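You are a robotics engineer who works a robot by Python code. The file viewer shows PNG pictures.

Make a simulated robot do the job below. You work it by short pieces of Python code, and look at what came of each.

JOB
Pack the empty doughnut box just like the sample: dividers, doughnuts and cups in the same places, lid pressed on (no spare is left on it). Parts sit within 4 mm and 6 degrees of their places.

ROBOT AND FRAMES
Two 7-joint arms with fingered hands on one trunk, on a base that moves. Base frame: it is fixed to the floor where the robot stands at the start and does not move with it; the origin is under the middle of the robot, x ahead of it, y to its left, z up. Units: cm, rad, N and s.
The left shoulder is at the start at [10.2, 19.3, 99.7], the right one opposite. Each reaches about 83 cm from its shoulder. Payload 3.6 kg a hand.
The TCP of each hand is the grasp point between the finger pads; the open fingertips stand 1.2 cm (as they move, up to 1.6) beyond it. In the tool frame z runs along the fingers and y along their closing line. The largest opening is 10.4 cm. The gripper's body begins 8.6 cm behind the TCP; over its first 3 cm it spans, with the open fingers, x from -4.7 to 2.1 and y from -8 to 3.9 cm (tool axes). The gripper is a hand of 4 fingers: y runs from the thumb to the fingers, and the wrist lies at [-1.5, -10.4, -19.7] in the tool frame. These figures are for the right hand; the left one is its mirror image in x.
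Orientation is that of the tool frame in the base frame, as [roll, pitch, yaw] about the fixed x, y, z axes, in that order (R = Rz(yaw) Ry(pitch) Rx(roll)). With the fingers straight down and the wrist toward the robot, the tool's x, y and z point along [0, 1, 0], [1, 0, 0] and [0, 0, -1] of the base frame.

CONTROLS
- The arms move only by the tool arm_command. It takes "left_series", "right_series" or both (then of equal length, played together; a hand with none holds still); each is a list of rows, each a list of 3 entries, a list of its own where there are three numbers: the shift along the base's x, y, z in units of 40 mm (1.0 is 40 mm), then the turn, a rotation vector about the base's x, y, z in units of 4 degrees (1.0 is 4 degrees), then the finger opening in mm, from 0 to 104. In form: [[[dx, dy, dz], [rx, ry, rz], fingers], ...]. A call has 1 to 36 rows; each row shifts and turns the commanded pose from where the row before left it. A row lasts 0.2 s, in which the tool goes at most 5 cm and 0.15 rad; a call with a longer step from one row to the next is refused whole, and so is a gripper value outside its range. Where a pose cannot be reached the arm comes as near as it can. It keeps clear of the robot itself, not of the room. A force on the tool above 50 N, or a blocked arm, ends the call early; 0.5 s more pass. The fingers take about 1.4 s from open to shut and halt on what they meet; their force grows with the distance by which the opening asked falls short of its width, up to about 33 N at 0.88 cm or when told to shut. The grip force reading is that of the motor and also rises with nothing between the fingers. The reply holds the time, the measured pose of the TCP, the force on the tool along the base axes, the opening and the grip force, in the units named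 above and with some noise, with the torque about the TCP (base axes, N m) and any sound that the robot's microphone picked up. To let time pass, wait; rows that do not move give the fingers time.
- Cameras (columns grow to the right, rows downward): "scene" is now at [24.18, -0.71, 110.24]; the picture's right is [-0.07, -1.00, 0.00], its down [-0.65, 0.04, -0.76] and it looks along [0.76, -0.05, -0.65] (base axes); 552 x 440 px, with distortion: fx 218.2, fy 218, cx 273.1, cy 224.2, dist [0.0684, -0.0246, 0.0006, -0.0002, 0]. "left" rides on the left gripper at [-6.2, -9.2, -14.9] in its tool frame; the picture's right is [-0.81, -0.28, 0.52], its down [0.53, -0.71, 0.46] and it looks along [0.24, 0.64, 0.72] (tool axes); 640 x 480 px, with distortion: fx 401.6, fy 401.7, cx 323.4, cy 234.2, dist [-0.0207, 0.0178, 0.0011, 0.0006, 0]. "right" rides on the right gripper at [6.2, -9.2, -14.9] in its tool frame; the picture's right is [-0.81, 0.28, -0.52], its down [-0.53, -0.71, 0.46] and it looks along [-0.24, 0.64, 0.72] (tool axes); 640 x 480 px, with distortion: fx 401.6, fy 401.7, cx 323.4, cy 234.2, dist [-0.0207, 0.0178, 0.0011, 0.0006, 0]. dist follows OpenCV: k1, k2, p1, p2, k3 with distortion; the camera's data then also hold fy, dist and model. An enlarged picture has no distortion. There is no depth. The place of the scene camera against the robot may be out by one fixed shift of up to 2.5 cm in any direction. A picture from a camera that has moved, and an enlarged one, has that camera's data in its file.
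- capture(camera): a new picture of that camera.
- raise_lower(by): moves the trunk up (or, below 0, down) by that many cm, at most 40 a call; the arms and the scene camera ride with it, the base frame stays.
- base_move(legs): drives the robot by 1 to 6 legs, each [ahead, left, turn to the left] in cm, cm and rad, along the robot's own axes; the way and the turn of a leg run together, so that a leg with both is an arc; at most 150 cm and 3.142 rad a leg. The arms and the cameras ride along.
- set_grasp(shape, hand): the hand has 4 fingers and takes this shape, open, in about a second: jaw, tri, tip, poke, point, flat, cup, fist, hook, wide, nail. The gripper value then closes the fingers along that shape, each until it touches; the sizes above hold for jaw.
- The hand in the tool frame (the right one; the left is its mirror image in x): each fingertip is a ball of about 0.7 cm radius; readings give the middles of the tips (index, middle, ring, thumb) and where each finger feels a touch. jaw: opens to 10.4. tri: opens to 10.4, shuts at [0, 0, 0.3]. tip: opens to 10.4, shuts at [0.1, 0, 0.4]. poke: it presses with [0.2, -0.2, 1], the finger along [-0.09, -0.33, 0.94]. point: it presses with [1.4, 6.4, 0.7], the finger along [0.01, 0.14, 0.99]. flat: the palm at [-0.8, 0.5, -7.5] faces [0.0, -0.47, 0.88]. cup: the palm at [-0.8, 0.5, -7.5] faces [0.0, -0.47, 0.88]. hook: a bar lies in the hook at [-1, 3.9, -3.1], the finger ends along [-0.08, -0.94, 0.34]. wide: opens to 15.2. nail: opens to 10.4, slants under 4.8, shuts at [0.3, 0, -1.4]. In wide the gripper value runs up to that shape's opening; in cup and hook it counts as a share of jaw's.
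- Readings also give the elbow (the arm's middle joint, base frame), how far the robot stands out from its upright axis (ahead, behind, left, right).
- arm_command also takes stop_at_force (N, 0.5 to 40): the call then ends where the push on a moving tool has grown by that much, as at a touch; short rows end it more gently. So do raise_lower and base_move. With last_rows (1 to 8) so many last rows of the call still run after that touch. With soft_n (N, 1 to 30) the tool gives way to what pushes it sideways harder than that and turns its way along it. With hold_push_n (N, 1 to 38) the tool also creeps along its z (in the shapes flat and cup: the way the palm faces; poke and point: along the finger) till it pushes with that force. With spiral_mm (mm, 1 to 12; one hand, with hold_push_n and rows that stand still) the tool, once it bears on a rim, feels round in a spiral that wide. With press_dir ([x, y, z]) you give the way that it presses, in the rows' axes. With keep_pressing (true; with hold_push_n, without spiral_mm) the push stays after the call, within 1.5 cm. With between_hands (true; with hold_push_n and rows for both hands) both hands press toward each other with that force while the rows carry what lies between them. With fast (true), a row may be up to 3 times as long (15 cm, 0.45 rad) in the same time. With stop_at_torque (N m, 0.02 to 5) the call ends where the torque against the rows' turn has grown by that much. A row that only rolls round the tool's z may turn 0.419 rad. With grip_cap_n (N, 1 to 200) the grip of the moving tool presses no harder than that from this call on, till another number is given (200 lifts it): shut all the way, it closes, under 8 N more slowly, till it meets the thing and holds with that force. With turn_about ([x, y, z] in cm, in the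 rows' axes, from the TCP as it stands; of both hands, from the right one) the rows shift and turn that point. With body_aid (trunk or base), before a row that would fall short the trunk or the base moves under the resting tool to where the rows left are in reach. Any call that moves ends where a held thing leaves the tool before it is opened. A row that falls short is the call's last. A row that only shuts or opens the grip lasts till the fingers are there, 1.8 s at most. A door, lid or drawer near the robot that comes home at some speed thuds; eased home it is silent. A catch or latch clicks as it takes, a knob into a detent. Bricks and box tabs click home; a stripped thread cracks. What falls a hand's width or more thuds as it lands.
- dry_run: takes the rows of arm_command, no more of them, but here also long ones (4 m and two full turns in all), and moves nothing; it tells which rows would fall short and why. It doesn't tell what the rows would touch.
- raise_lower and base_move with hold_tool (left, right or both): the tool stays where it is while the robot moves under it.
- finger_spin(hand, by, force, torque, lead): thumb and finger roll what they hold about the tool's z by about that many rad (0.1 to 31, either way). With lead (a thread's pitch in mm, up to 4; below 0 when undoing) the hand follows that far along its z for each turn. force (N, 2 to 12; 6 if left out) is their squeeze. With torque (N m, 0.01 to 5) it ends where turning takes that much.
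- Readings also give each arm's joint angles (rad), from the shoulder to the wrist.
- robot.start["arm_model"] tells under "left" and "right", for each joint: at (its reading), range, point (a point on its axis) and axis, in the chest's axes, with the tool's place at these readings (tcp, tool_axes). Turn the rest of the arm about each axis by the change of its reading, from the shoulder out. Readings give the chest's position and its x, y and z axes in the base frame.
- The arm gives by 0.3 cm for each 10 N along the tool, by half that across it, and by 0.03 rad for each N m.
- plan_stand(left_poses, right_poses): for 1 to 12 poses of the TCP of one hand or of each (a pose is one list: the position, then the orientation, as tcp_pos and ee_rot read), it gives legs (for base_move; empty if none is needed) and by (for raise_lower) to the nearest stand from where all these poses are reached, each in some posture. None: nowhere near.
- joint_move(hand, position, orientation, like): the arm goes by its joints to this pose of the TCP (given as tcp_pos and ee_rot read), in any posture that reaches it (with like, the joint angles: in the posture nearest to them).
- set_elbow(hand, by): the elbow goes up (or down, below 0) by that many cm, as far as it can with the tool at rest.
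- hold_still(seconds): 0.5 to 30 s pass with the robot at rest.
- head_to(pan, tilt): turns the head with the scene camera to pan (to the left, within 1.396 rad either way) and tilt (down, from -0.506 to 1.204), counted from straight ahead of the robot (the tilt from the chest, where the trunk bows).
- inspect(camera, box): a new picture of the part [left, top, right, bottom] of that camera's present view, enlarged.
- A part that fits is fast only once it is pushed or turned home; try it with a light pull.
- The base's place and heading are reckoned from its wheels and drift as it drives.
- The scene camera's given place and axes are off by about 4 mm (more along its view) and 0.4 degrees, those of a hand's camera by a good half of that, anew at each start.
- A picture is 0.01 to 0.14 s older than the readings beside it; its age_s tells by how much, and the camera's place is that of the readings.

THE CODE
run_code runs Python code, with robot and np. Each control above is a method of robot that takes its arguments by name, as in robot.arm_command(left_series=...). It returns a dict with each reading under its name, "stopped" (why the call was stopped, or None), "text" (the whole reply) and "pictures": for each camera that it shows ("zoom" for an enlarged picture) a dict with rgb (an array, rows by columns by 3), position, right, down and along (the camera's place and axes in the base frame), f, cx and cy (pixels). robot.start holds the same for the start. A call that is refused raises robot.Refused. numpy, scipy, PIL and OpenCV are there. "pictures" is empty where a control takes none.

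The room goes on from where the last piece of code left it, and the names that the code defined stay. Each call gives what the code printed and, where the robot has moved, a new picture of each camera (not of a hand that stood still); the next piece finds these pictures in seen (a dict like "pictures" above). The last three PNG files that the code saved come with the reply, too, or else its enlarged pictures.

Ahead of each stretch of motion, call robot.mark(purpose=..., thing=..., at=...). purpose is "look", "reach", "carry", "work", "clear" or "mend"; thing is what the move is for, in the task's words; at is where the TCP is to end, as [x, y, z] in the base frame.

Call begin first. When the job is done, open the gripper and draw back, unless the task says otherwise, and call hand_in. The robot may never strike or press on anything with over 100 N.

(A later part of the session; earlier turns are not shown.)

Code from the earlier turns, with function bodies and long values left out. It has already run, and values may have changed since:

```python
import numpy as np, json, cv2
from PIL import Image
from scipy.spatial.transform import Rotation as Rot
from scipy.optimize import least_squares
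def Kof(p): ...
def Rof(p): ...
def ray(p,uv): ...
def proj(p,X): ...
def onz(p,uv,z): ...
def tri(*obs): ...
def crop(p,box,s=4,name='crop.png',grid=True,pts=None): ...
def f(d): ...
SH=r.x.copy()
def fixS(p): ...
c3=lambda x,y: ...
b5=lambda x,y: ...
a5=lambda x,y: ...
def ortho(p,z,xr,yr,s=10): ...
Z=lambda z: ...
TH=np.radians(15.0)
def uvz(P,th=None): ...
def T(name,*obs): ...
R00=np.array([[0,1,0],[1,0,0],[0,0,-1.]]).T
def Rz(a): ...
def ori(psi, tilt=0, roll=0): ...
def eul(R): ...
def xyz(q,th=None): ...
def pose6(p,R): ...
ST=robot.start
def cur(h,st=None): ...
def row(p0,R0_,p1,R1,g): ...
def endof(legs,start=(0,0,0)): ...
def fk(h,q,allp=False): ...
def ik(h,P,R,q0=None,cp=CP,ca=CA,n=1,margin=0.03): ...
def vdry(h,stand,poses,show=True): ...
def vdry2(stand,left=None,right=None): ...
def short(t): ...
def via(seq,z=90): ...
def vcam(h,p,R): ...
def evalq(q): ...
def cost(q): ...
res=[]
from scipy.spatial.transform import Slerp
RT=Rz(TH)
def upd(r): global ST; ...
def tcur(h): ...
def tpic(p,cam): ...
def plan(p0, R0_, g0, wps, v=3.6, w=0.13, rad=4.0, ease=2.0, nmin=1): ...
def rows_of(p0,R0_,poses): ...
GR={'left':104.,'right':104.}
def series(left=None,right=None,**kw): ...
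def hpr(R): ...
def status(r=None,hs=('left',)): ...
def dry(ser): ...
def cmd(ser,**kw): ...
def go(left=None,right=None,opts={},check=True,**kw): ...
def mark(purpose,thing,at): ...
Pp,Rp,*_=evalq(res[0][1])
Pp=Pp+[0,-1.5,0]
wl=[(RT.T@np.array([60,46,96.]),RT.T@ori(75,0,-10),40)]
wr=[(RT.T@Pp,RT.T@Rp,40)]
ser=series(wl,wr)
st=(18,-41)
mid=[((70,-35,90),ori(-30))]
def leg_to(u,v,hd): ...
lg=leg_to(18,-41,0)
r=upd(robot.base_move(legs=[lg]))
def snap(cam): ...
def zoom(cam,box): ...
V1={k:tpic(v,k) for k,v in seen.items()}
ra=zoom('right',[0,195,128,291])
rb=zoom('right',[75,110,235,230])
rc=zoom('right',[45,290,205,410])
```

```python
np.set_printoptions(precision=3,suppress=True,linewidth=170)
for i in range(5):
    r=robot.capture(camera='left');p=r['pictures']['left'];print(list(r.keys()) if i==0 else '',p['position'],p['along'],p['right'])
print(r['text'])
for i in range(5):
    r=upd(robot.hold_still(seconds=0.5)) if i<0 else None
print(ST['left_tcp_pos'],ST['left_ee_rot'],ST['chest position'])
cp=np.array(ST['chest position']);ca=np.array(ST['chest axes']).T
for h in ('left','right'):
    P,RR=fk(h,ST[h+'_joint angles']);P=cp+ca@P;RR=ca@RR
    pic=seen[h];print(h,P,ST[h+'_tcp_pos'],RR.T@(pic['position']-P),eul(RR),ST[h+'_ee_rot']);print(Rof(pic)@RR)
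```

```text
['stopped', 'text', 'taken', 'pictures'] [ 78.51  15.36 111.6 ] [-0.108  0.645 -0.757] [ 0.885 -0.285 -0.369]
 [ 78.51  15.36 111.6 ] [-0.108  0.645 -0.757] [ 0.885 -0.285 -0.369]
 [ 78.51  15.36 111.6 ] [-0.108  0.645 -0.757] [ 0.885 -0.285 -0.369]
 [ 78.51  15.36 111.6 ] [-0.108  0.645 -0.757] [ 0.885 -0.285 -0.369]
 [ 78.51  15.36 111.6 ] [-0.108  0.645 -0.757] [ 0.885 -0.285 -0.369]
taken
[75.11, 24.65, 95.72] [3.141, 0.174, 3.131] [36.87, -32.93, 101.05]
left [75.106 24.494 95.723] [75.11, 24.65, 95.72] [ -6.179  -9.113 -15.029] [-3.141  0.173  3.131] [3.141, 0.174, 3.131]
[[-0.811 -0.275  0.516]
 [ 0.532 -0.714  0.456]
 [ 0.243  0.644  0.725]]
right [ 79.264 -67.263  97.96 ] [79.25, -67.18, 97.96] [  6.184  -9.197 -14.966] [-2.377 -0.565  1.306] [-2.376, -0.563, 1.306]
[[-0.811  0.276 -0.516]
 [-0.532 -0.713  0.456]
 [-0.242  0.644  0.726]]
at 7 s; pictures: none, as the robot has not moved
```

```python
def orth(M):
    U,_,Vt=np.linalg.svd(M);return U@Vt
MNT={'left':(np.array([-6.17,-9.2,-14.95]),orth(np.array([[-0.811,-0.2755,0.5162],[0.532,-0.7135,0.456],[0.2425,0.644,0.7255]]))),
     'right':(np.array([6.17,-9.2,-14.95]),orth(np.array([[-0.811,0.2755,-0.5162],[-0.532,-0.7135,0.456],[-0.2425,0.644,0.7255]])))}
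def toolof(pic):
    c,M=MNT[pic['cam']];R=orth(Rof(pic)).T@M
    return pic['position']-R@c,R
POSE={}
def tcur(h):
    r=robot.capture(camera=h);p=r['pictures'][h]
    q={'cam':h,'position':RT.T@np.array(p['position'])}
    for k in ('right','down','along'): q[k]=RT.T@np.array(p[k],float)
    return toolof(q)
def tpic(p,cam):
    q=dict(p);pos=np.array(p['position'],float)
    if cam=='scene': pos=pos+Rz(ST['robot x, y, heading'][2])@SH
    q['position']=RT.T@pos
    M=orth(np.array([RT.T@np.array(p[k],float) for k in ('right','down','along')]))
    q['right'],q['down'],q['along']=M;q['cam']=cam
    if cam!='scene': q['tool']=toolof(q)
    return q
CAL={'left':np.zeros(6),'right':np.zeros(6),'scene':np.zeros(6)}
def cc(p,cal=None):
    d=(CAL if cal is None else cal)[p['cam']];M=Rof(p);q=dict(p)
    q['position']=p['position']+M.T@d[:3]
    q['right'],q['down'],q['along']=Rot.from_rotvec(np.radians(d[3:])).as_matrix()@M
    return q
def pj(p,X,cal=None): return proj(cc(p,cal),X)
def unz(p,uv,z): return onz(cc(p),uv,z)
V1={k:snap(k) for k in ('scene','left','right')}
# box model: x along u (short), y along v (long), origin centre, z absolute
BX=dict(u=61.5,v=-59.5,yaw=-1.0,z=79.7,W=20.0,L=26.4,H=4.25,hr=3.15,pu=6.5,pv=6.5,s=0.72,iw=0.36,il=0.36)
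def boxpts(B):
    P={}
    for a,su in (('F',1),('N',-1)):
        for b,sv in (('L',1),('R',-1)):
            P[a+b]=(su*(B['W']/2-0.1),sv*(B['L']/2-0.1),B['H'])
        for j in (1,0,-1):
            for k,sg in (('a',1),('b',-1)): P[f'{a}{2-j}{k}']=(su*(B['W']/2-B['iw']),j*B['pv']+sg*B['s']/2,B['hr'])
    for b,sv in (('L',1),('R',-1)):
        for i,nm in ((.5,'f'),(-.5,'n')):
            for k,sg in (('a',1),('b',-1)): P[f'{b}{nm}{k}']=(i*B['pu']+sg*B['s']/2,sv*(B['L']/2-B['il']),B['hr'])
    return {k:b2t(B,v) for k,v in P.items()}
def b2t(B,p): return np.array(p,float)@Rz(np.radians(B['yaw'])).T+[B['u'],B['v'],B['z']]
def t2b(B,p): return (np.array(p,float)-[B['u'],B['v'],B['z']])@Rz(np.radians(B['yaw']))
OBS=[(V1['right'],'FL',(39,154)),(V1['right'],'FR',(252,156)),(V1['right'],'NR',(222,378)),(V1['right'],'NL',(2,336)),
 (V1['scene'],'FL',(296,217)),(V1['scene'],'FR',(446,213)),(V1['scene'],'NL',(312,334))]
ra,rb,rc=[dict(x) for x in (ra,rb,rc)]
OBS+=[(ra,'Lfa',(192,81)),(ra,'Lfb',(187,113)),(ra,'Lna',(132,374)),(ra,'Lnb',(126,406)),(rb,'F1a',(58,202)),(rb,'F1b',(78,203)),(rb,'F2a',(256,205)),(rb,'F2b',(278,206)),(rb,'F3a',(473,210)),(rb,'F3b',(497,211)),
(rc,'N1a',(44,197)),(rc,'N1b',(65,203)),(rc,'N2a',(248,235)),(rc,'N2b',(271,240)),(rc,'N3a',(472,278)),(rc,'N3b',(497,284))]
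SIG={'left':[.2]*3+[.2]*3,'right':[.2]*3+[.2]*3,'scene':[.5]*3+[.4]*3}
def fitbox(OBS,keys,B0,cams=('right','scene'),verbose=True):
    def un(x):
        B=dict(B0);B.update(zip(keys,x));cal=dict(CAL)
        for i,c in enumerate(cams): cal[c]=x[len(keys)+6*i:len(keys)+6*i+6]
        return B,cal
    def f(x):
        B,cal=un(x);P=boxpts(B)
        r=[(pj(p,P[n],cal)-uv)/(1.0 if p['f']<450 else 1.5) for p,n,uv in OBS]
        return np.concatenate(r+[cal[c]/SIG[c] for c in cams]+[[(B['pu']-B['pv'])/0.02,(B['iw']-B['il'])/0.02]])
    x0=np.r_[[B0[k] for k in keys],np.concatenate([CAL[c] for c in cams]) if cams else []]
    s=least_squares(f,x0);B,cal=un(s.x)
    if verbose:
        print({k:round(float(v),3) for k,v in B.items()},cal);print([(n,p['cam'][0],np.round(pj(p,boxpts(B)[n],cal)-uv,1).tolist()) for p,n,uv in OBS])
    return B,cal
BX,CAL=fitbox(OBS,list(BX.keys()),BX)
def zat(cam,X,full=None,k=6):
    full=full or snap(cam);u,v=pj(full,X);H,W=full['rgb'].shape[:2];w,h=W/k,H/k
    l=np.clip(u-w/2,0,W-w-1);t=np.clip(v-h/2,0,H-h-1)
    return zoom(cam,[l,t,l+w,t+h])
def tile(p,c,half=40,s=3,pts=(),label='',segs=(),gain=True):
    c=np.round(c).astype(int);M=np.array([[s,0,(half-c[0])*s+(s-1)/2],[0,s,(half-c[1])*s+(s-1)/2]],float)
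    im=cv2.warpAffine(np.ascontiguousarray(p['rgb']),M,(2*half*s,2*half*s),flags=cv2.INTER_CUBIC)
    if gain:
        lo,hi=np.percentile(im,0.5),np.percentile(im,99.8);im=np.clip((im.astype(float)-lo)*255/max(hi-lo,20),0,255).astype(np.uint8)
    for q in pts:
        x,y=M@np.r_[q,1];cv2.circle(im,(int(x*16),int(y*16)),24,(255,0,0),-1,cv2.LINE_AA,4)
    for a,b in segs:
        a=M@np.r_[a,1];b=M@np.r_[b,1];cv2.line(im,tuple((a*16).astype(int).tolist()),tuple((b*16).astype(int).tolist()),(0,255,255),1,cv2.LINE_AA,4)
    cv2.putText(im,label,(3,12),0,.42,(0,255,0),1);return im,M
def mosaic(ts,cols,name):
    h,w=ts[0].shape[:2];rows=-(-len(ts)//cols);im=np.zeros((rows*h,cols*w,3),np.uint8)
    for i,t in enumerate(ts): im[i//cols*h:(i//cols+1)*h,i%cols*w:(i%cols+1)*w]=t
    Image.fromarray(im).save(name)
MOS={}
def boxmos(cam,groups,name,cols=4,half=40,s=3):
    full=snap(cam);P=boxpts(BX);ts=[];info=[]
    for g in groups:
        X=np.array([P[n] for n in g]);z=zat(cam,X.mean(0),full);uv=np.atleast_2d(pj(z,X))
        t,M=tile(z,uv.mean(0),half,s,uv,'/'.join(g));ts.append(t);info.append((z,g,uv,M))
    mosaic(ts,cols,name);MOS[name]=(info,cols,2*half*s)
pr=lambda n:[n+'a',n+'b']
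boxmos('right',[['FL'],['FR'],['NR'],['NL']]+[pr(n) for n in ('F1','F2','F3','N1','N2','N3','Lf','Ln')],'a.png')
boxmos('scene',[['FL'],['FR'],['NL']]+[pr(n) for n in ('F1','F2','F3','Rf','Rn')],'b.png')
```

```text
{'u': 62.073, 'v': -59.863, 'yaw': -1.384, 'z': -49.33, 'W': 20.17, 'L': 26.903, 'H': 132.848, 'hr': 131.83, 'pu': 6.676, 'pv': 6.682, 's': 0.716, 'iw': 0.426, 'il': 0.423} {'left': array([0., 0., 0., 0., 0., 0.]), 'right': array([-0.013,  0.022, -0.05 , -0.213, -0.119, -0.158]), 'scene': array([-0.033,  0.111,  0.335,  0.206,  0.893,  0.517])}
[('FL', 'r', [-0.3, 0.2]), ('FR', 'r', [0.1, 0.3]), ('NR', 'r', [0.4, 0.5]), ('NL', 'r', [-0.3, -1.1]), ('FL', 's', [-2.4, 0.1]), ('FR', 's', [-0.5, 0.2]), ('NL', 's', [1.8, -0.2]), ('Lfa', 'r', [-0.3, -0.4]), ('Lfb', 'r', [-1.4, -1.4]), ('Lna', 'r', [1.3, 0.1]), ('Lnb', 'r', [0.9, 0.2]), ('F1a', 'r', [-0.0, 0.4]), ('F1b', 'r', [0.3, -0.2]), ('F2a', 'r', [-0.4, 1.0]), ('F2b', 'r', [-0.1, 0.4]), ('F3a', 'r', [-0.5, -0.1]), ('F3b', 'r', [-0.0, -0.7]), ('N1a', 'r', [0.4, 0.5]), ('N1b', 'r', [0.2, -1.6]), ('N2a', 'r', [-0.4, 1.1]), ('N2b', 'r', [-0.4, 0.5]), ('N3a', 'r', [-0.1, 0.8]), ('N3b', 'r', [0.3, -0.4])]
at 7 s; pictures: a.png, b.png
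```

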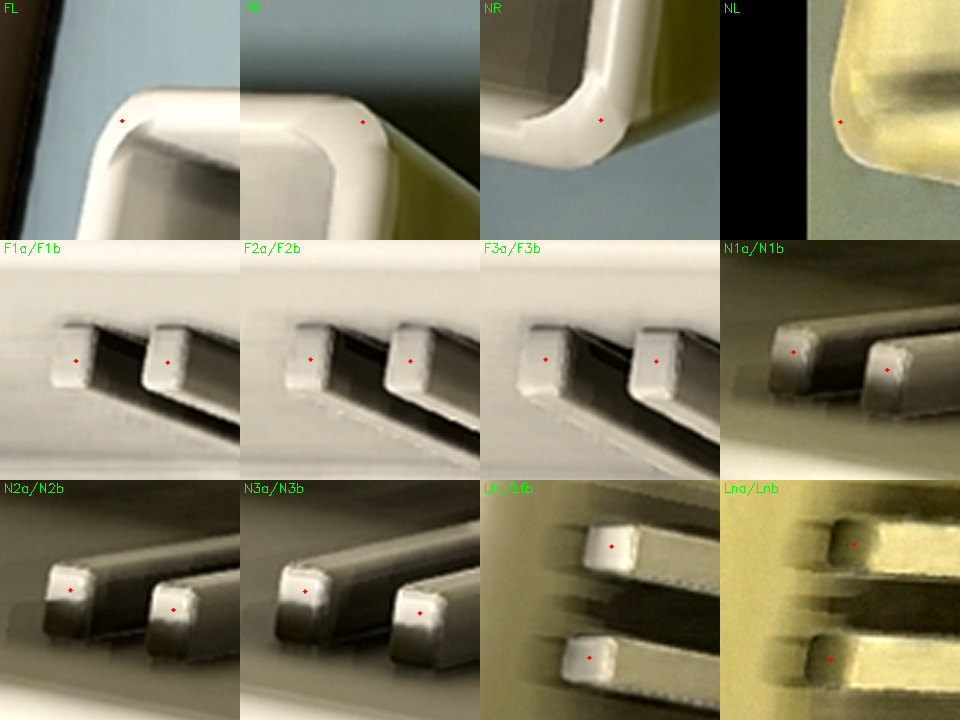

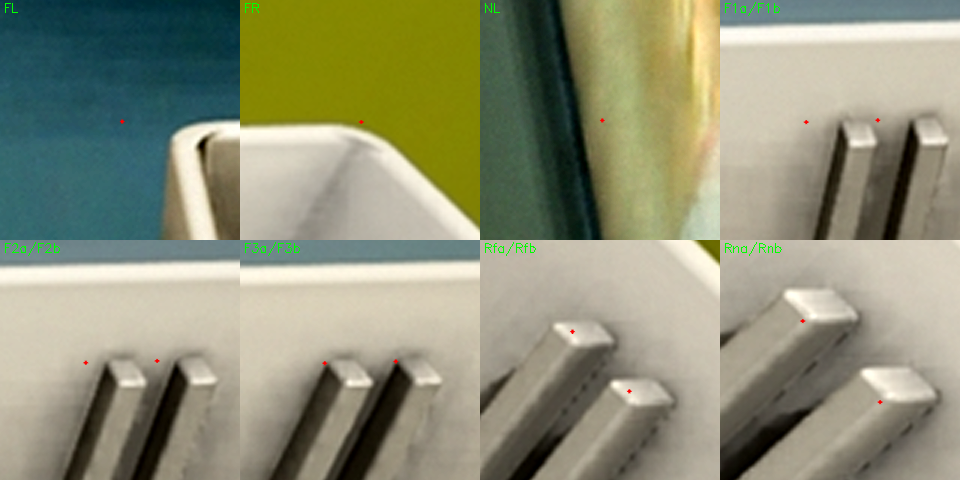

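```python
def clicks(name,d):
    info,cols,w=MOS[name];out=[]
    for i,(z,g,uv,M) in enumerate(info):
        for n in g:
            if n in d:
                x,y=np.array(d[n],float)-[i%cols*w,i//cols*w]
                out.append((z,n,np.array([(x-M[0,2])/M[0,0],(y-M[1,2])/M[1,1]])))
    return out
OB1=clicks('a.png',dict(F1a=(73,357),F1b=(165,358),F2a=(311,358),F2b=(410,360),F3a=(545,362),F3b=(657,364),N1a=(792,358),N1b=(887,377),N2a=(69,602),N2b=(172,620),N3a=(302,603),N3b=(417,627),Lfa=(612,548),Lfb=(590,659),Lna=(853,545),Lnb=(830,658),FL=(109,107),FR=(359,114),NR=(602,154)))
OB1+=clicks('b.png',dict(FL=(179,131),FR=(360,132),F1a=(857,135),F1b=(929,133),F2a=(125,375),F2b=(196,373),F3a=(351,374),F3b=(420,372),Rfa=(582,333),Rfb=(641,392),Rna=(819,304),Rnb=(899,383)))
BX.update(z=79.7,H=4.2,hr=3.15)
CAL={k:np.zeros(6) for k in CAL}
KB=[k for k in BX if k!='z']
BX,CAL=fitbox(OB1,KB,BX)
```

```text
{'u': 61.747, 'v': -60.677, 'yaw': -1.278, 'z': 79.7, 'W': 19.798, 'L': 26.26, 'H': 4.676, 'hr': 3.648, 'pu': 6.503, 'pv': 6.51, 's': 0.7, 'iw': 0.465, 'il': 0.458} {'left': array([0., 0., 0., 0., 0., 0.]), 'right': array([-0.   ,  0.039, -0.034,  0.039, -0.081,  0.005]), 'scene': array([-0.091, -0.045,  0.308, -0.268, -0.182,  0.443])}
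[('FL', 'r', [0.8, -0.4]), ('FR', 'r', [2.1, 0.5]), ('NR', 'r', [-1.6, -0.9]), ('F1a', 'r', [-0.1, 0.1]), ('F1b', 'r', [-0.1, 0.4]), ('F2a', 'r', [-0.9, 0.0]), ('F2b', 'r', [-0.5, 0.0]), ('F3a', 'r', [-0.2, -0.5]), ('F3b', 'r', [-0.5, -0.4]), ('N1a', 'r', [0.2, 0.4]), ('N1b', 'r', [-0.2, 0.2]), ('N2a', 'r', [-0.0, -0.5]), ('N2b', 'r', [0.1, 0.1]), ('N3a', 'r', [0.3, 0.6]), ('N3b', 'r', [0.4, 0.1]), ('Lfa', 'r', [-0.4, -0.5]), ('Lfb', 'r', [-0.4, -0.2]), ('Lna', 'r', [0.5, 0.1]), ('Lnb', 'r', [0.6, 1.0]), ('FL', 's', [-0.0, -0.0]), ('FR', 's', [1.5, -1.2]), ('F1a', 's', [0.3, 0.3]), ('F1b', 's', [-0.1, 0.3]), ('F2a', 's', [0.3, 0.1]), ('F2b', 's', [-0.0, 0.1]), ('F3a', 's', [-0.7, 0.3]), ('F3b', 's', [-0.6, 0.3]), ('Rfa', 's', [0.1, 0.0]), ('Rfb', 's', [-0.3, -0.2]), ('Rna', 's', [0.1, 0.0]), ('Rnb', 's', [-0.4, -0.0])]
at 7 s; pictures: none, as the robot has not moved
```

```python
L1=V1['left']
la=zoom('left',[440,130,560,220]);lb=zoom('left',[300,230,430,327])
for z in (83.8,84.1): print(unz(L1,[(522,149),(465,196),(405,246),(342,296)],z))
sa=zoom('scene',[0,145,110,233])
```

```text
[[99.472 12.108 83.8  ]
 [93.055 12.053 83.8  ]
 [86.479 11.959 83.8  ]
 [79.919 12.041 83.8  ]]
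[[99.26  11.918 84.1  ]
 [92.913 11.864 84.1  ]
 [86.407 11.771 84.1  ]
 [79.917 11.852 84.1  ]]
at 7 s; pictures: 345_zoom.png, 346_zoom.png, 347_zoom.png
```

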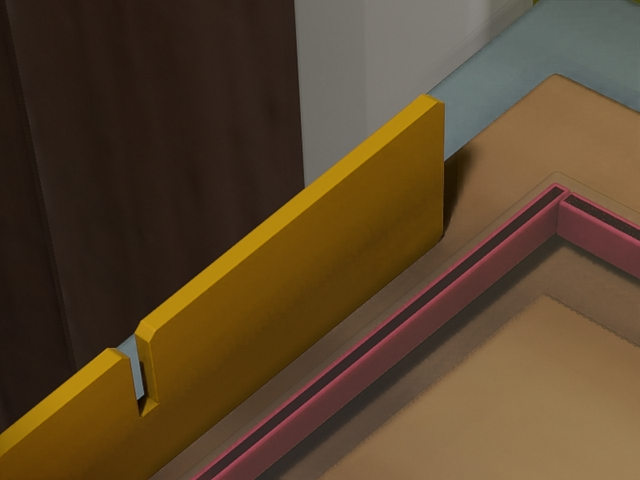

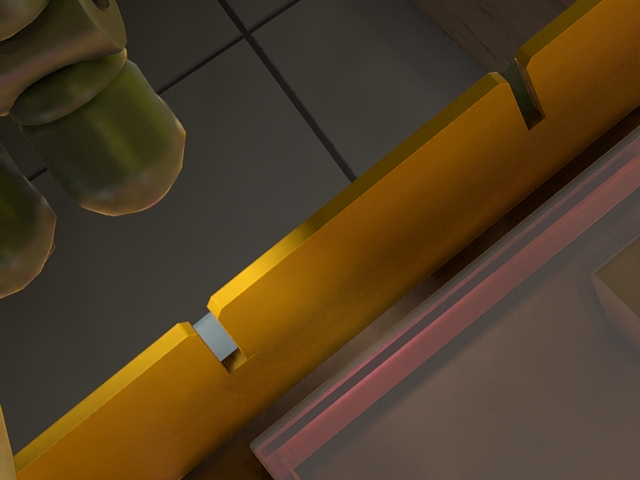

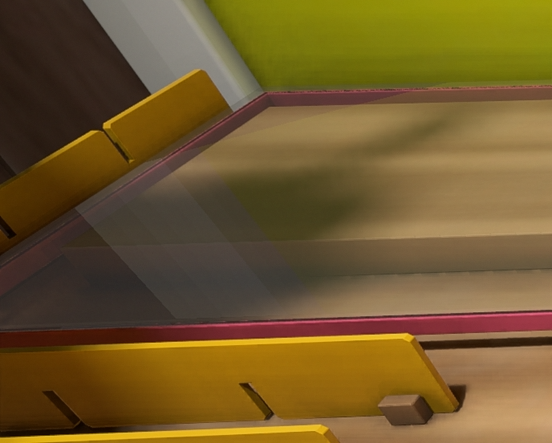

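```python
def T(name,*obs):
    X,res=tri(*[(cc(p),uv) for p,uv in obs]);print(name,X,res);return X
T('div far top',(la,(429,98)),(sa,(200,70)));T('slot3',(la,(128,341)),(sa,(100,126)));T('lid FL',(la,(562,188)),(sa,(266,92)))
mark('reach','left long divider',[84.75,11.9,83.6])
go([((84.6,11.9,87.0),ori(90,0,-12),22)])
print(ST['left_fingertips'],ST['left_joint angles'])
```

```text
div far top [99.625 12.027 83.854] [0.28 0.28]
slot3 [93.188 11.852 84.111] [0.28 0.28]
lid FL [100.334  10.191  82.324] [0.21 0.21]
>> left joints allow a turn about the tool's z of: [2.094, -0.349]
left t 9.1 p [84.495 11.983 86.854] hd/tilt/roll [ 89.951   0.02  -12.067] F [-0.605  0.059 -0.1  ] M [-0.019  0.005  0.   ] w 2.46 gf 0.1
[[-0.59, 1.67, 0.3], [1.07, 1.91, 0.33], [2.7, 1.93, -0.03], [-0.1, -1.51, 0.19]] [2.262, 0.911, -1.381, 0.983, 0.806, -1.592, 1.644]
at 9 s; pictures: scene, left
```

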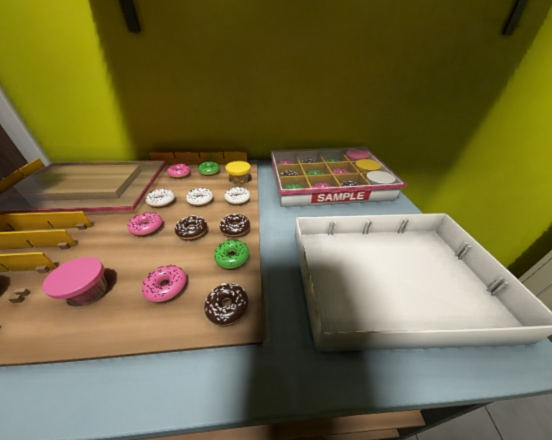

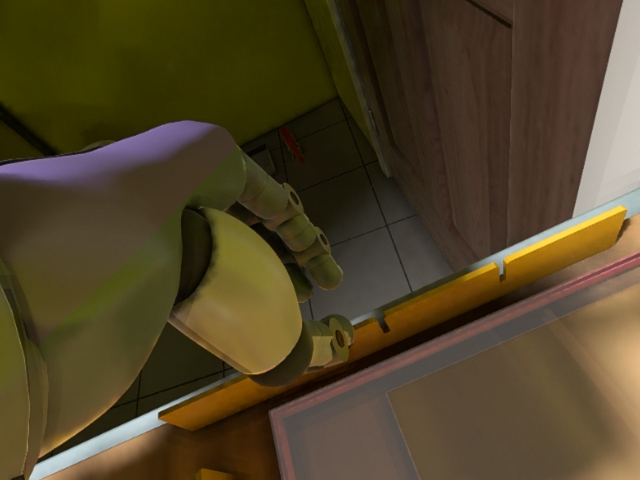

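```python
L2=snap('left')
lc=zoom('left',[532,180,639,260]);ld=zoom('left',[145,375,252,455]);le=zoom('left',[360,240,520,360])
```

```text
at 9 s; pictures: 355_zoom.png, 356_zoom.png, 357_zoom.png
```

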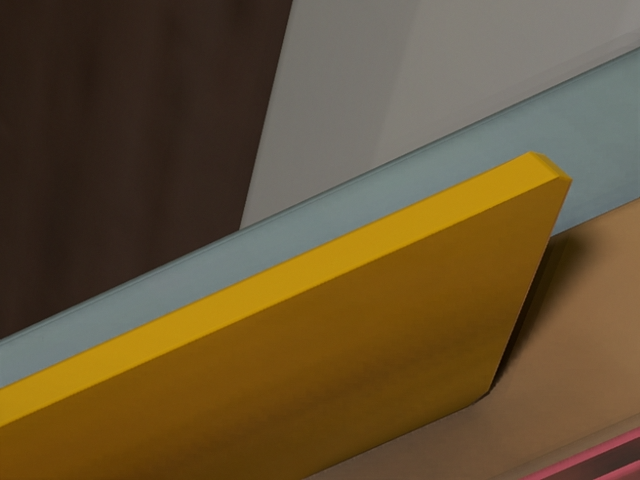

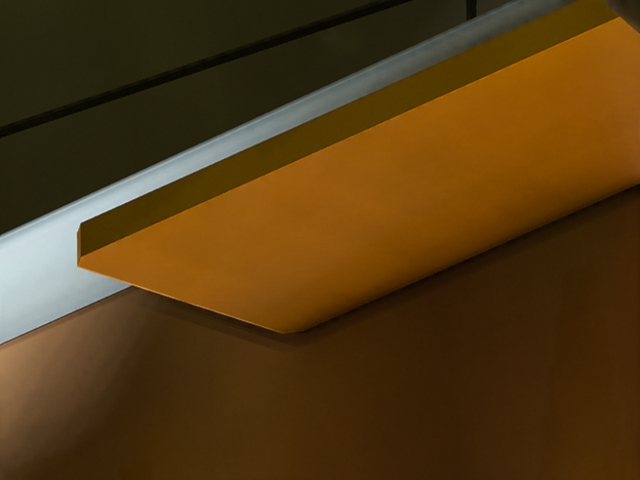

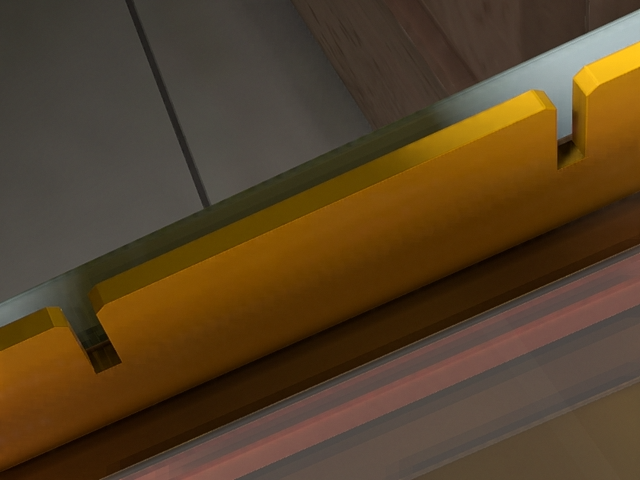

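```python
DL=dict(L=25.6,H=3.5,t=0.3,c=0.15,w=0.45,d=1.8,p=6.5)
def dv(D,name):
    L,H,t,c,w,d,p=[D[k] for k in 'L H t c w d p'.split()]
    n=-t/2 if not name.endswith('*') else t/2;name=name.rstrip('*')
    sg=1 if name[0]=='+' else -1;k=name[1:]
    if k in ('T','Tc','Bc','B'):
        s,h={'T':(L/2-c,H),'Tc':(L/2,H-c),'Bc':(L/2,c),'B':(L/2-c,0)}[k];return np.array([sg*s,n,h])
    s0=(int(k[0])-2)*p
    s,h={'T':(w/2+c,H),'C':(w/2,H-c),'B':(w/2,H-d)}[k[1]];return np.array([s0+sg*s,n,h])
OD=[(lc,'+T',(558,176)),(lc,'+Tc',(572,181)),(lc,'+Bc',(489,393)),(lc,'+B',(474,404)),(lc,'+T*',(530,152)),
(ld,'-T',(82,256)),(ld,'-Tc',(78,267)),(ld,'-Bc',(283,333)),(ld,'-B',(302,331)),(ld,'-T*',(82,223)),
(le,'-3T',(543,110)),(le,'-3C',(556,111)),(le,'-3B',(557,169)),(le,'+3B',(585,157)),(le,'+3T',(599,84)),(le,'-2T',(54,326)),(le,'-2C',(68,326)),(le,'-2B',(96,374)),(le,'+2B',(121,363)),(le,'+2T',(103,304)),
(la,'+T',(436,102)),(la,'+Tc',(444,104)),(la,'+Bc',(443,236)),(la,'+3T',(154,331)),(la,'+3B',(159,404)),(la,'-3T',(121,358)),
(lb,'+1T',(221,307)),(lb,'-1T',(186,335)),(lb,'-1B',(229,374)),(lb,'+1B',(247,359)),(lb,'+2T',(532,56)),(lb,'-2T',(497,85)),(lb,'-2B',(529,130)),(lb,'+2B',(546,117))]
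def f(x):
    D=dict(DL);D.update(zip(['L','H','t','c','w','d'],x[:6]));cal=dict(CAL);cal['left']=x[10:16]
    R=Rz(np.radians(x[9]))
    return np.concatenate([(pj(p,R@dv(D,n)+x[6:9],cal)-uv)/1.5 for p,n,uv in OD]+[cal['left']/SIG['left']])
s=least_squares(f,np.r_[25.6,3.5,.3,.15,.45,1.8,86.4,12,80.4,0,np.zeros(6)],loss='soft_l1');print(s.x);print(np.round(s.fun*1.5,1))
print(np.sqrt(np.diag(np.linalg.inv(s.jac.T@s.jac))))
```

```text
[25.565  3.38   0.294  0.149  0.39   1.711 86.447 11.876 81.085  0.076  0.055  0.109 -0.075 -0.249  0.109  0.123]
[ 0.7  0.6  0.4 -1.1 -0.1 -2.5 -4.8  2.6  0.4 -0.2 -0.2  0.3  0.1 -0.5 -0.8 -0.1  2.3 -1.  -0.5 -0.2  1.8 -1.6  0.4 -1.6 -0.2  1.   0.3  0.4 -0.5  0.4 -0.8  1.7 -1.
  1.5 -1.2  0.3  0.8 -0.6  1.   1.   0.6  0.9 -0.3 -0.2 -0.7 -2.3  0.5 -0.  -1.4 -0.5 -0.5  0.5  0.1  1.5  1.8  0.4  0.6 -0.9  0.7 -0.5 -1.   1.8  1.6 -0.9 -1.2  1.1
 -0.6 -0.2  0.4  0.8 -0.6 -1.9  0.8  0.9]
[0.039 0.028 0.011 0.008 0.013 0.02  0.108 0.124 0.229 0.21  0.131 0.173 0.199 0.124 0.126 0.162]
at 9 s; pictures: none, as the robot has not moved
```

```python
DL.update(L=25.58,H=3.4,t=0.3,c=0.15,w=0.4,d=1.7)
XD1=s.x.copy()
lf=zoom('left',[240,385,347,465]);lg=zoom('left',[260,230,400,380])
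def circ(p,X,r):
    o=cc(p)['position'];d=X-o;d/=np.linalg.norm(d);a=np.cross(d,[0,0,1.]);a/=np.linalg.norm(a);b=np.cross(d,a)
    t=np.linspace(0,2*np.pi,33)[:,None];return pj(p,X+r*(a*np.cos(t)+b*np.sin(t)))
def draw(p,polys,name,s=1.5,col=(0,255,255)):
    im=cv2.resize(np.ascontiguousarray(p['rgb']),None,fx=s,fy=s,interpolation=cv2.INTER_CUBIC)
    for q in polys:
        q=(np.atleast_2d(q)+.5)*s-.5
        if len(q)==1: cv2.circle(im,tuple((q[0]*16).astype(int).tolist()),28,(255,0,0),-1,cv2.LINE_AA,4)
        else: cv2.polylines(im,[(np.clip(q,-1e4,1e4)*16).astype(np.int32)],False,col,1,cv2.LINE_AA,4)
    if name: Image.fromarray(im).save(name)
    return im
p,R=lg['tool']
draw(lg,[circ(lg,p+R@np.array(t),0.7) for t in [[-0.62,1.75,0.33],[1.07,1.85,0.36],[2.72,1.9,0],[0,-1.75,0.27]]],'a.png')
draw(lf,[],'b.png',1)
```

```text
at 9 s; pictures: a.png, b.png
```

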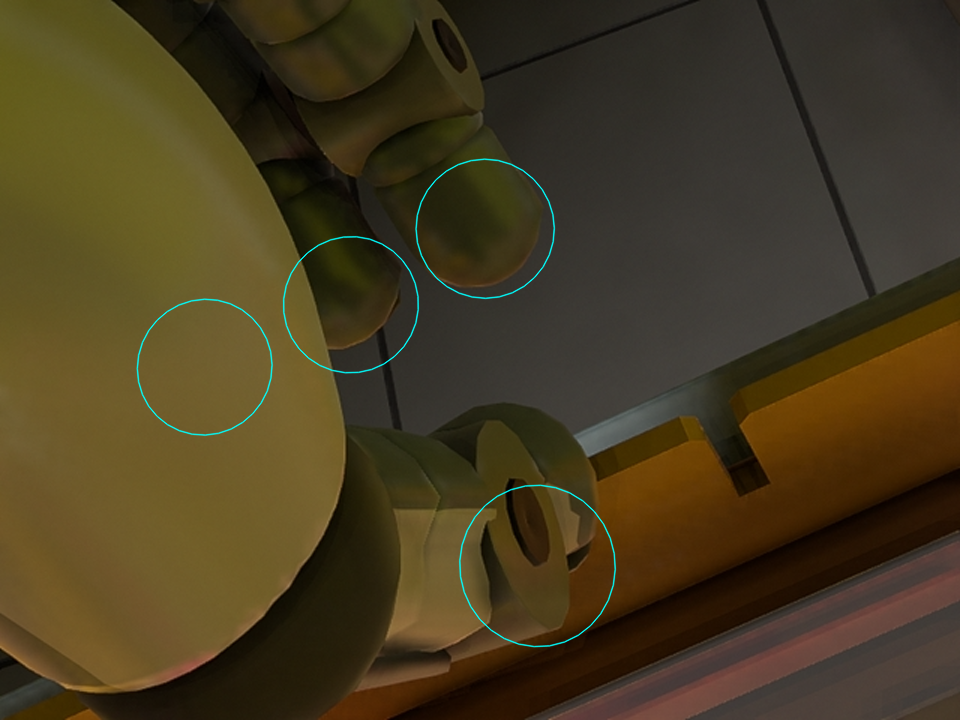

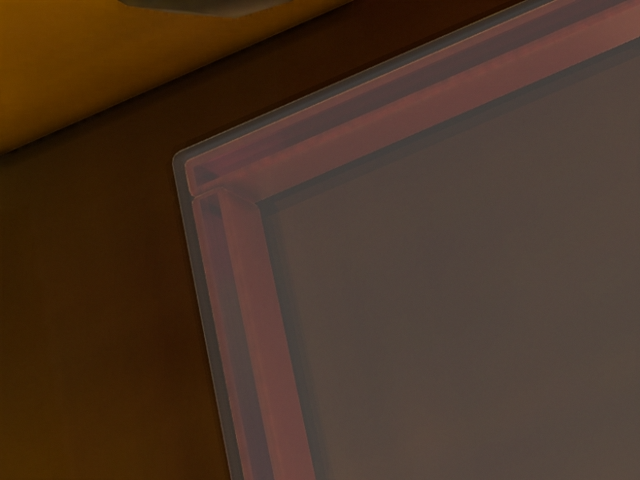

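```python
cal=dict(CAL);cal['left']=XD1[10:16]
print(tri((cc(lf,cal),(172,156)),(cc(lb,cal),(250,446))))
cal['left']=np.zeros(6)
print(tri((cc(lf,cal),(172,156)),(cc(lb,cal),(250,446))), tri((cc(le,cal),(121,363)),(cc(lb,cal),(546,117))), tri((cc(lc,cal),(558,176)),(cc(la,cal),(436,102))))
```

```text
(array([79.28 , 10.272, 83.033]), array([0.01, 0.01]))
(array([79.244, 10.323, 82.967]), array([0.04, 0.04])) (array([86.618, 11.775, 82.651]), array([0.03, 0.03])) (array([99.37 , 12.03 , 83.939]), array([0., 0.]))
at 9 s; pictures: none, as the robot has not moved
```

```python
go([((84.7,11.9,85.6),ori(90,0,-12),14),((84.7,11.9,84.05),ori(90,0,-12),14)],opts=dict(stop_at_force=3),v=0.6,ease=1)
print(ST['left_fingertips'])
lh=zoom('left',[260,230,420,350])
```

```text
>> left joints allow a turn about the tool's z of: [2.094, -0.349]
left t 10.9 p [84.688 11.868 84.3  ] hd/tilt/roll [ 89.859   0.113 -12.04 ] F [-0.554  0.252  0.2  ] M [-0.039  0.01   0.01 ] w 1.45 gf 0.0
[[-0.59, 1.47, 0.4], [1.08, 1.44, 0.43], [2.69, 1.41, 0.0], [-0.05, -1.48, 0.3]]
at 11 s; pictures: scene, left, 365_zoom.png
```

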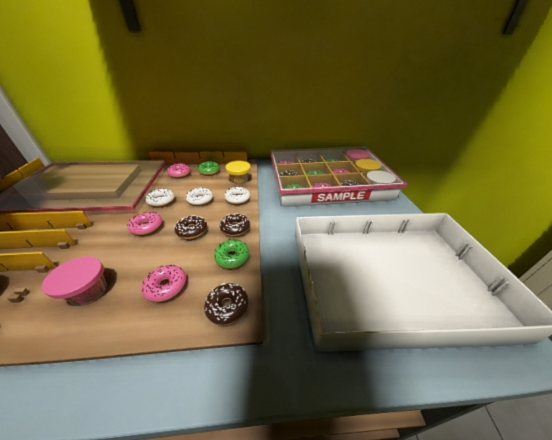

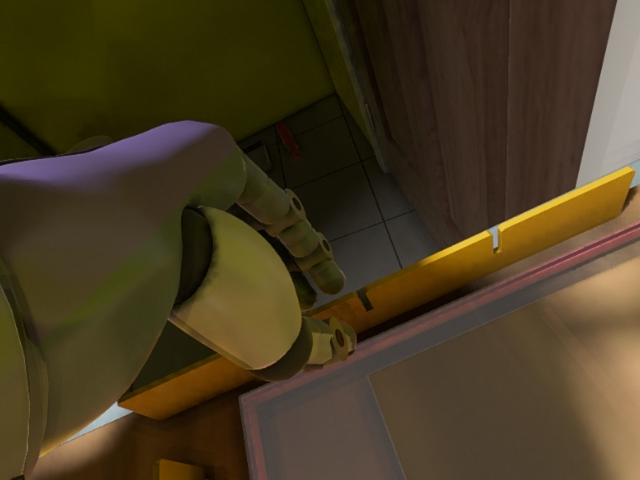

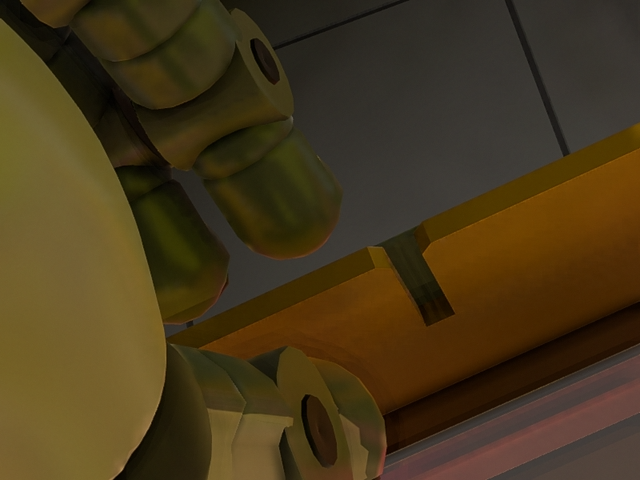

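```python
def drow(d=(0,0,0),rv=(0,0,0),g=None,h='left'):
    return [[float(a) for a in RT@np.array(d,float)/4],[float(a) for a in RT@np.array(rv,float)/4],float(GR[h] if g is None else g)]
r=cmd({'left_series':[drow((0,0,-0.15),g=9),drow((0,0,-0.15),g=6),drow(g=0),drow(g=0)]},grip_cap_n=14);status(r);print(ST['left_fingertips']);print(r['text'])
```

```text
>> left joints allow a turn about the tool's z of: [2.094, -0.349]
left t 12.3 p [84.808 11.839 83.918] hd/tilt/roll [ 89.884   0.164 -12.231] F [ 0.412 -0.007  0.1  ] M [-0.001 -0.041 -0.01 ] w 0.64 gf 14.2
[[-0.52, 0.87, 0.34], [1.03, 0.82, 0.31], [2.67, 0.81, 0.03], [-0.14, -0.41, 0.11]]
time: 12.3
left_tcp_pos: [78.83, 33.37, 83.96]
left_ee_rot: [3.14, 0.213, -2.881]
left_wrist_force: [0.4, 0.1, 0.1]
left_mean force: [-0.12, 0.04, 0.12]
left_moment: [0.01, -0.04, -0.01]
left_grip_width: 0.64
left_finger_force: 14.2
left_shape: jaw
left_fingertips: [[-0.52, 0.87, 0.34], [1.03, 0.82, 0.31], [2.67, 0.81, 0.03], [-0.14, -0.41, 0.11]]
left_touch: [[-0.6, 0.37, 0.3], [1.07, 0.35, 0.22], [2.73, 0.22, -0.11], [-0.02, 0.13, 0.22]]
left_joint angles: [2.229, 0.918, -1.436, 0.995, 0.834, -1.536, 1.7]
left_elbow: [48.5, 13.63, 100.09]
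right_tcp_pos: [79.25, -67.18, 97.98]
right_ee_rot: [-2.376, -0.565, 1.305]
right_wrist_force: [-0.5, -1.0, 0.3]
right_mean force: [0.17, -0.21, -0.31]
right_moment: [0.0, -0.01, -0.01]
right_grip_width: 3.96
right_finger_force: 0.1
right_shape: jaw
right_fingertips: [[0.63, 2.67, 0.4], [-1.15, 2.71, 0.46], [-2.7, 2.89, -0.06], [0.04, -2.84, 0.28]]
right_joint angles: [2.449, 1.473, -1.269, 1.302, -1.079, 1.936, -2.592]
right_elbow: [56.05, -79.51, 101.71]
left joints allow a turn about the tool's z of: [2.094, -0.349]
trunk travel left (down, up): [-22.6, 31.0]
robot x, y, heading: [28.74, -34.93, 0.255]
stands out: [70.2, 29.5, 58.6, 65.2]
chest position: [36.87, -32.86, 101.03]
chest axes: [[0.7622, 0.1967, -0.6167], [-0.2498, 0.9683, 0.0], [0.5971, 0.1541, 0.7872]]
head pan, tilt: [-0.068, 0.707]
at 12 s; pictures: scene, left
```

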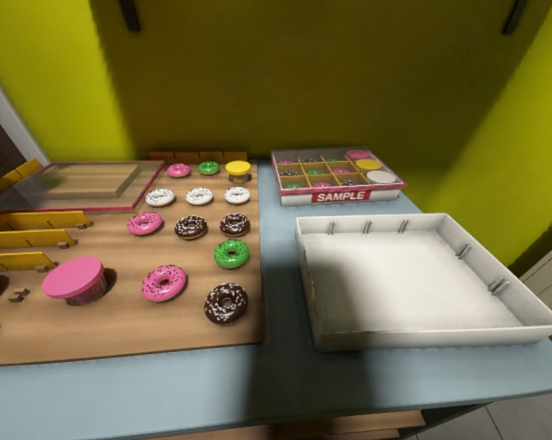

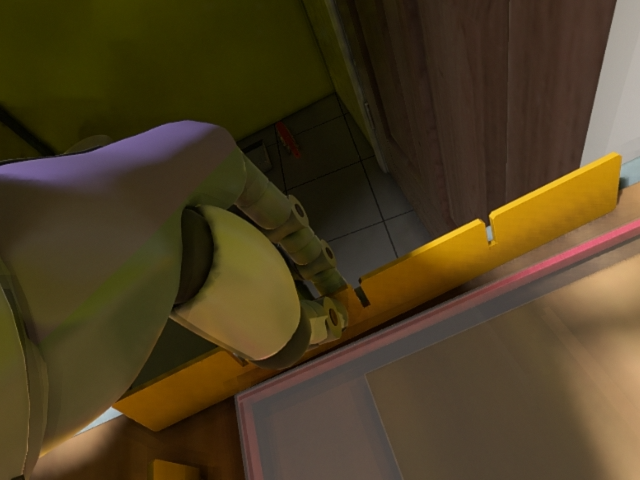

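```python
from scipy.ndimage import map_coordinates, gaussian_filter1d
DS=dict(DL,L=19.08,short=True)
def outline(D):
    L,H,c,w,d,p=[D[k] for k in 'L H c w d p'.split()]
    sl=[-p/2,p/2] if D.get('short') else [-p,0,p]
    P=[(-L/2+c,0),(L/2-c,0),(L/2,c),(L/2,H-c),(L/2-c,H)]
    for s in sl[::-1]: P+=[(s+w/2+c,H),(s+w/2,H-c),(s+w/2,H-d),(s-w/2,H-d),(s-w/2,H-c),(s-w/2-c,H)]
    P+=[(-L/2+c,H),(-L/2,H-c),(-L/2,c)]
    P=np.array(P)
    if D.get('short'): P=np.c_[P[:,0],H-P[:,1]][::-1]
    return P
def dedges(D,camloc,step=0.12):
    # sample points (local), tangents, inward hints for visible edges
    P=outline(D);t=D['t'];fs=1 if camloc[1]>0 else -1;pts=[];tan=[];inn=[];ids=[]
    for i in range(len(P)):
        a,b=P[i],P[(i+1)%len(P)];l=np.linalg.norm(b-a)
        if l<0.6: continue
        e=(b-a)/l;m=np.array([e[1],-e[0]]);n=max(3,int(l/step));isslot=abs(a[0])<D['L']/2-1 and abs(e[1])>0.9
        for k in np.linspace(0.15/l,1-0.15/l,n):
            q=a+k*(b-a);vis=m@(np.array([camloc[0],camloc[2]])-q)>0
            faces=[fs] if (not vis or isslot) else [fs,-fs]
            for f_ in faces:
                pts.append([q[0],f_*t/2,q[1]]);tan.append([e[0],0,e[1]]);ids.append((i,k,f_))
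                inn.append([q[0]-0.1*m[0],f_*t/2,q[1]-0.1*m[1]])
    return np.array(pts),np.array(tan),np.array(inn),ids
def findedge(img,uv,nrm,rng,minc=2.0):
    tg=np.c_[-nrm[:,1],nrm[:,0]];o=np.arange(-rng-2,rng+2.01,0.5);tt=np.arange(-3,4)
    Q=uv[:,None,None,:]+o[None,:,None,None]*nrm[:,None,None,:]+tt[None,None,:,None]*tg[:,None,None,:]
    pr=np.stack([map_coordinates(img[...,c],[Q[...,1],Q[...,0]],order=1,mode='nearest').mean(2) for c in range(3)],-1)
    g=np.linalg.norm(gaussian_filter1d(pr,1.6,axis=1,order=1),axis=2)*2
    sc=g*np.exp(-0.5*(o/(rng*0.9))**2);sc[:,:4]=0;sc[:,-4:]=0
    j=sc.argmax(1);ii=np.arange(len(j));j=np.clip(j,1,len(o)-2)
    a,b,c=g[ii,j-1],g[ii,j],g[ii,j+1];den=a-2*b+c
    ok=(b>minc)&(b>=a)&(b>=c)&(den<-1e-6)
    return o[j]+0.5*np.where(ok,0.5*(a-c)/np.where(den<-1e-6,den,-1),0),ok
def yellow(img,uv):
    c=np.stack([map_coordinates(img[...,k],[uv[:,1],uv[:,0]],order=1,mode='nearest') for k in range(3)],-1)
    return (c[:,2]<0.42*c[:,0])&(c[:,0]>35)&(c[:,1]<0.95*c[:,0])
def dmatch(D,pic,Rw,tw,rng,cal=None):
    c=cc(pic,cal);loc=Rw.T@(c['position']-tw);pts,tan,inn,ids=dedges(D,loc)
    W=pts@Rw.T+tw;uv=proj(c,W);d=proj(c,W+0.05*tan@Rw.T)-uv;d/=np.linalg.norm(d,axis=1)[:,None];nrm=np.c_[d[:,1],-d[:,0]]
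    H,Wd=pic['rgb'].shape[:2];m=(uv[:,0]>rng+4)&(uv[:,0]<Wd-rng-5)&(uv[:,1]>rng+4)&(uv[:,1]<H-rng-5)
    if m.sum()<3: return None
    img=pic['rgb'].astype(np.float32);ui=proj(c,inn[m]@Rw.T+tw);pts,uv,nrm=pts[m],uv[m],nrm[m]
    o,ok=findedge(img,uv,nrm,rng);ok&=yellow(img,ui+o[:,None]*nrm)
    if ok.sum()<3: return None
    return pts[ok],(uv+o[:,None]*nrm)[ok],nrm[ok]
def X2(x): return Rot.from_rotvec(np.radians(x[3:6])).as_matrix(),np.array(x[:3])
def dfit(D,pics,Rw,tw,rngs=(12,8,5,3,2.5),quiet=False):
    for rng in rngs:
        Ms=[(p,dmatch(D,p,Rw,tw,max(2,rng*min(1,p['f']/1500)))) for p in pics];Ms=[(p,m) for p,m in Ms if m is not None]
        def f(x):
            R,t=X2(x);R=R@Rw;t=t+tw
            return np.concatenate([((pj(p,m[0]@R.T+t)-m[1])*m[2]).sum(1) for p,m in Ms]+[x*0.3])
        s=least_squares(f,np.zeros(6),loss='cauchy',f_scale=max(0.6,rng/4));R,t=X2(s.x);Rw=R@Rw;tw=tw+t
    if not quiet: print('fit n',len(s.fun),'med',np.median(abs(s.fun)).round(2),'in<1',np.mean(abs(s.fun)<1).round(2),'sd',np.sqrt(np.diag(np.linalg.inv(s.jac.T@s.jac))))
    return Rw,tw
def dpnp(D,obs,Rw,tw):
    def f(x):
        R,t=X2(x);return np.concatenate([pj(p,R@Rw@np.array(n)+tw+t)-uv for p,n,uv in obs]+[x*0.05])
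    s=least_squares(f,np.zeros(6));R,t=X2(s.x);print('pnp',np.round(s.fun[:-6],1));return R@Rw,tw+t
def dshow(D,pics,Rw,tw,name,cols=2,s=0.9):
    P=outline(D);P=np.r_[P,P[:1]];ts=[]
    for p in pics:
        im=draw(p,[pj(p,np.c_[P[:,0],np.full(len(P),n),P[:,1]]@Rw.T+tw) for n in (-D['t']/2,D['t']/2)],None,s*640/p['rgb'].shape[1])
        ts.append(cv2.resize(im,(int(640*s),int(480*s))) if im.shape[0]<int(480*s) else im[:int(480*s),:int(640*s)])
    mosaic(ts,cols,name)
def dzooms(D,Rw,tw,cam='left',k=4,ss=None):
    full=snap(cam);h=D['L']/2
    return [zat(cam,Rw@np.array([s,0,1.7])+tw,full,k) for s in (ss or (h-1.8,h/2-1.5,-h+2.2))]
def ang(R): return Rot.from_matrix(R).as_euler('ZYX',degrees=True)
L3=snap('left')
Rw,tw=dpnp(DL,[(L3,dv(DL,'+T'),(617,158)),(L3,dv(DL,'+Bc'),(618,207)),(L3,dv(DL,'-Tc'),(112,406)),(L3,dv(DL,'-B'),(156,431)),(L3,dv(DL,'+3B'),(496,243)),(L3,dv(DL,'+2B'),(371,307))],np.eye(3),np.array([86.45,11.9,81.05]))
print(ang(Rw),tw)
zs=dzooms(DL,Rw,tw);Rw,tw=dfit(DL,zs,Rw,tw);print(ang(Rw),tw);dshow(DL,zs+[L3],Rw,tw,'a.png')
```

```text
pnp [ 1.2 -2.  -1.4  2.4 -1.   0.1  1.9  0.5  0.3  1.  -0.9 -1.8]
[  1.831   0.111 -11.447] [86.462 11.657 81.129]
fit n 470 med 0.35 in<1 0.9 sd [0.005 0.002 0.004 0.046 0.036 0.021]
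[  2.045   0.158 -10.114] [86.505 11.709 81.15 ]
at 12 s; pictures: a.png
```

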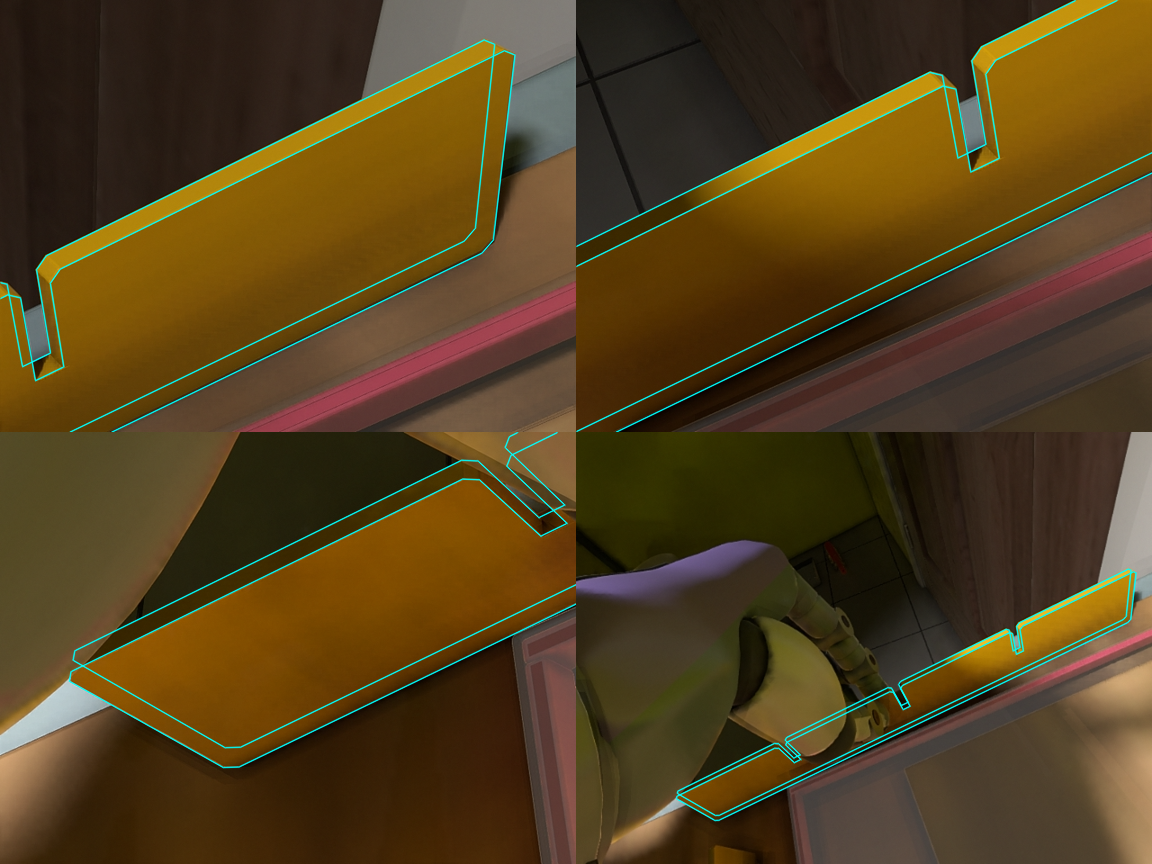

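```python
def grab(Rw,tw,pic):
    p,R=pic['tool'];return R.T@Rw,R.T@(tw-p)
def tool4(G,Rw,tw):
    R=Rw@G[0].T;return np.array(tw)-R@G[1],R
def obj(G,pic=None):
    p,R=pic['tool'] if pic is not None else tcur('left');return R@G[0],p+R@G[1]
def wp(G,tw,yaw,g=0,rad=4.0):
    p,R=tool4(G,Rz(np.radians(yaw)),tw);return (p,R,g,rad)
G=grab(Rw,tw,zs[0])
slotF=b2t(BX,[3.25,0,0]);slotN=b2t(BX,[-3.25,0,0]);print(slotF)
p0,R0_=tcur('left')
W=[(p0+[0,0,3.0],R0_,0,1.5),wp(G,[84,9,87.5],-3),wp(G,[71,-22,88],-55,rad=10),wp(G,[slotF[0]+0.5,slotF[1]+4,87.5],BX['yaw']-88),wp(G,[slotF[0],slotF[1],85.3],BX['yaw']-90)]
for w in W: print(w[0],hpr(w[1]))
ser=series(W);print(len(ser['left_series']),dry(ser))
mark('carry','left long divider',W[-1][0])
go(W)
```

```text
[ 64.996 -60.75   79.7  ]
[84.808 11.839 86.918] [ 89.884   0.164 -12.231]
[82.288  8.792 90.254] [ 82.667  10.498 -11.814]
[ 69.782 -20.779  90.754] [ 30.667  10.498 -11.814]
[ 65.177 -55.055  90.254] [ -3.611  10.498 -11.814]
[ 64.736 -59.045  88.054] [ -5.611  10.498 -11.814]
24 every row is in reach
>> left joints allow a turn about the tool's z of: [3.491, -1.396]
left t 17.5 p [ 64.824 -58.989  88.003] hd/tilt/roll [ -5.255  10.12  -11.475] F [ 0.902  0.276 -0.6  ] M [0.024 0.014 0.01 ] w 0.62 gf 14.4
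at 18 s; pictures: scene, left
```

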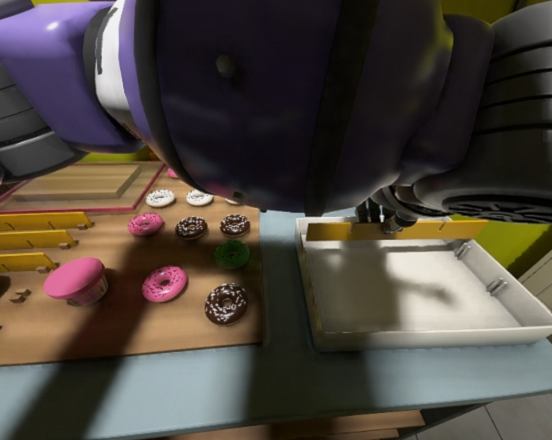

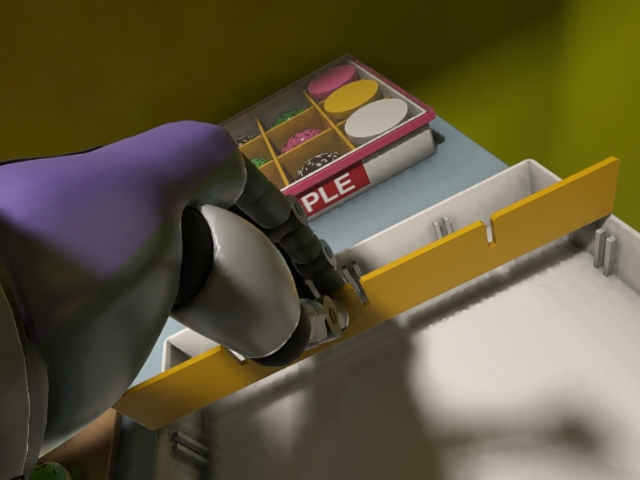

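```python
boxmos('left',[pr('Rf'),pr('Lf'),pr('F3'),pr('F2'),['FR'],['FL']],'a.png',cols=3,half=80,s=2)
V=snap('right');Image.fromarray(V['rgb']).save('b.png')
```

```text
at 18 s; pictures: a.png, b.png
```

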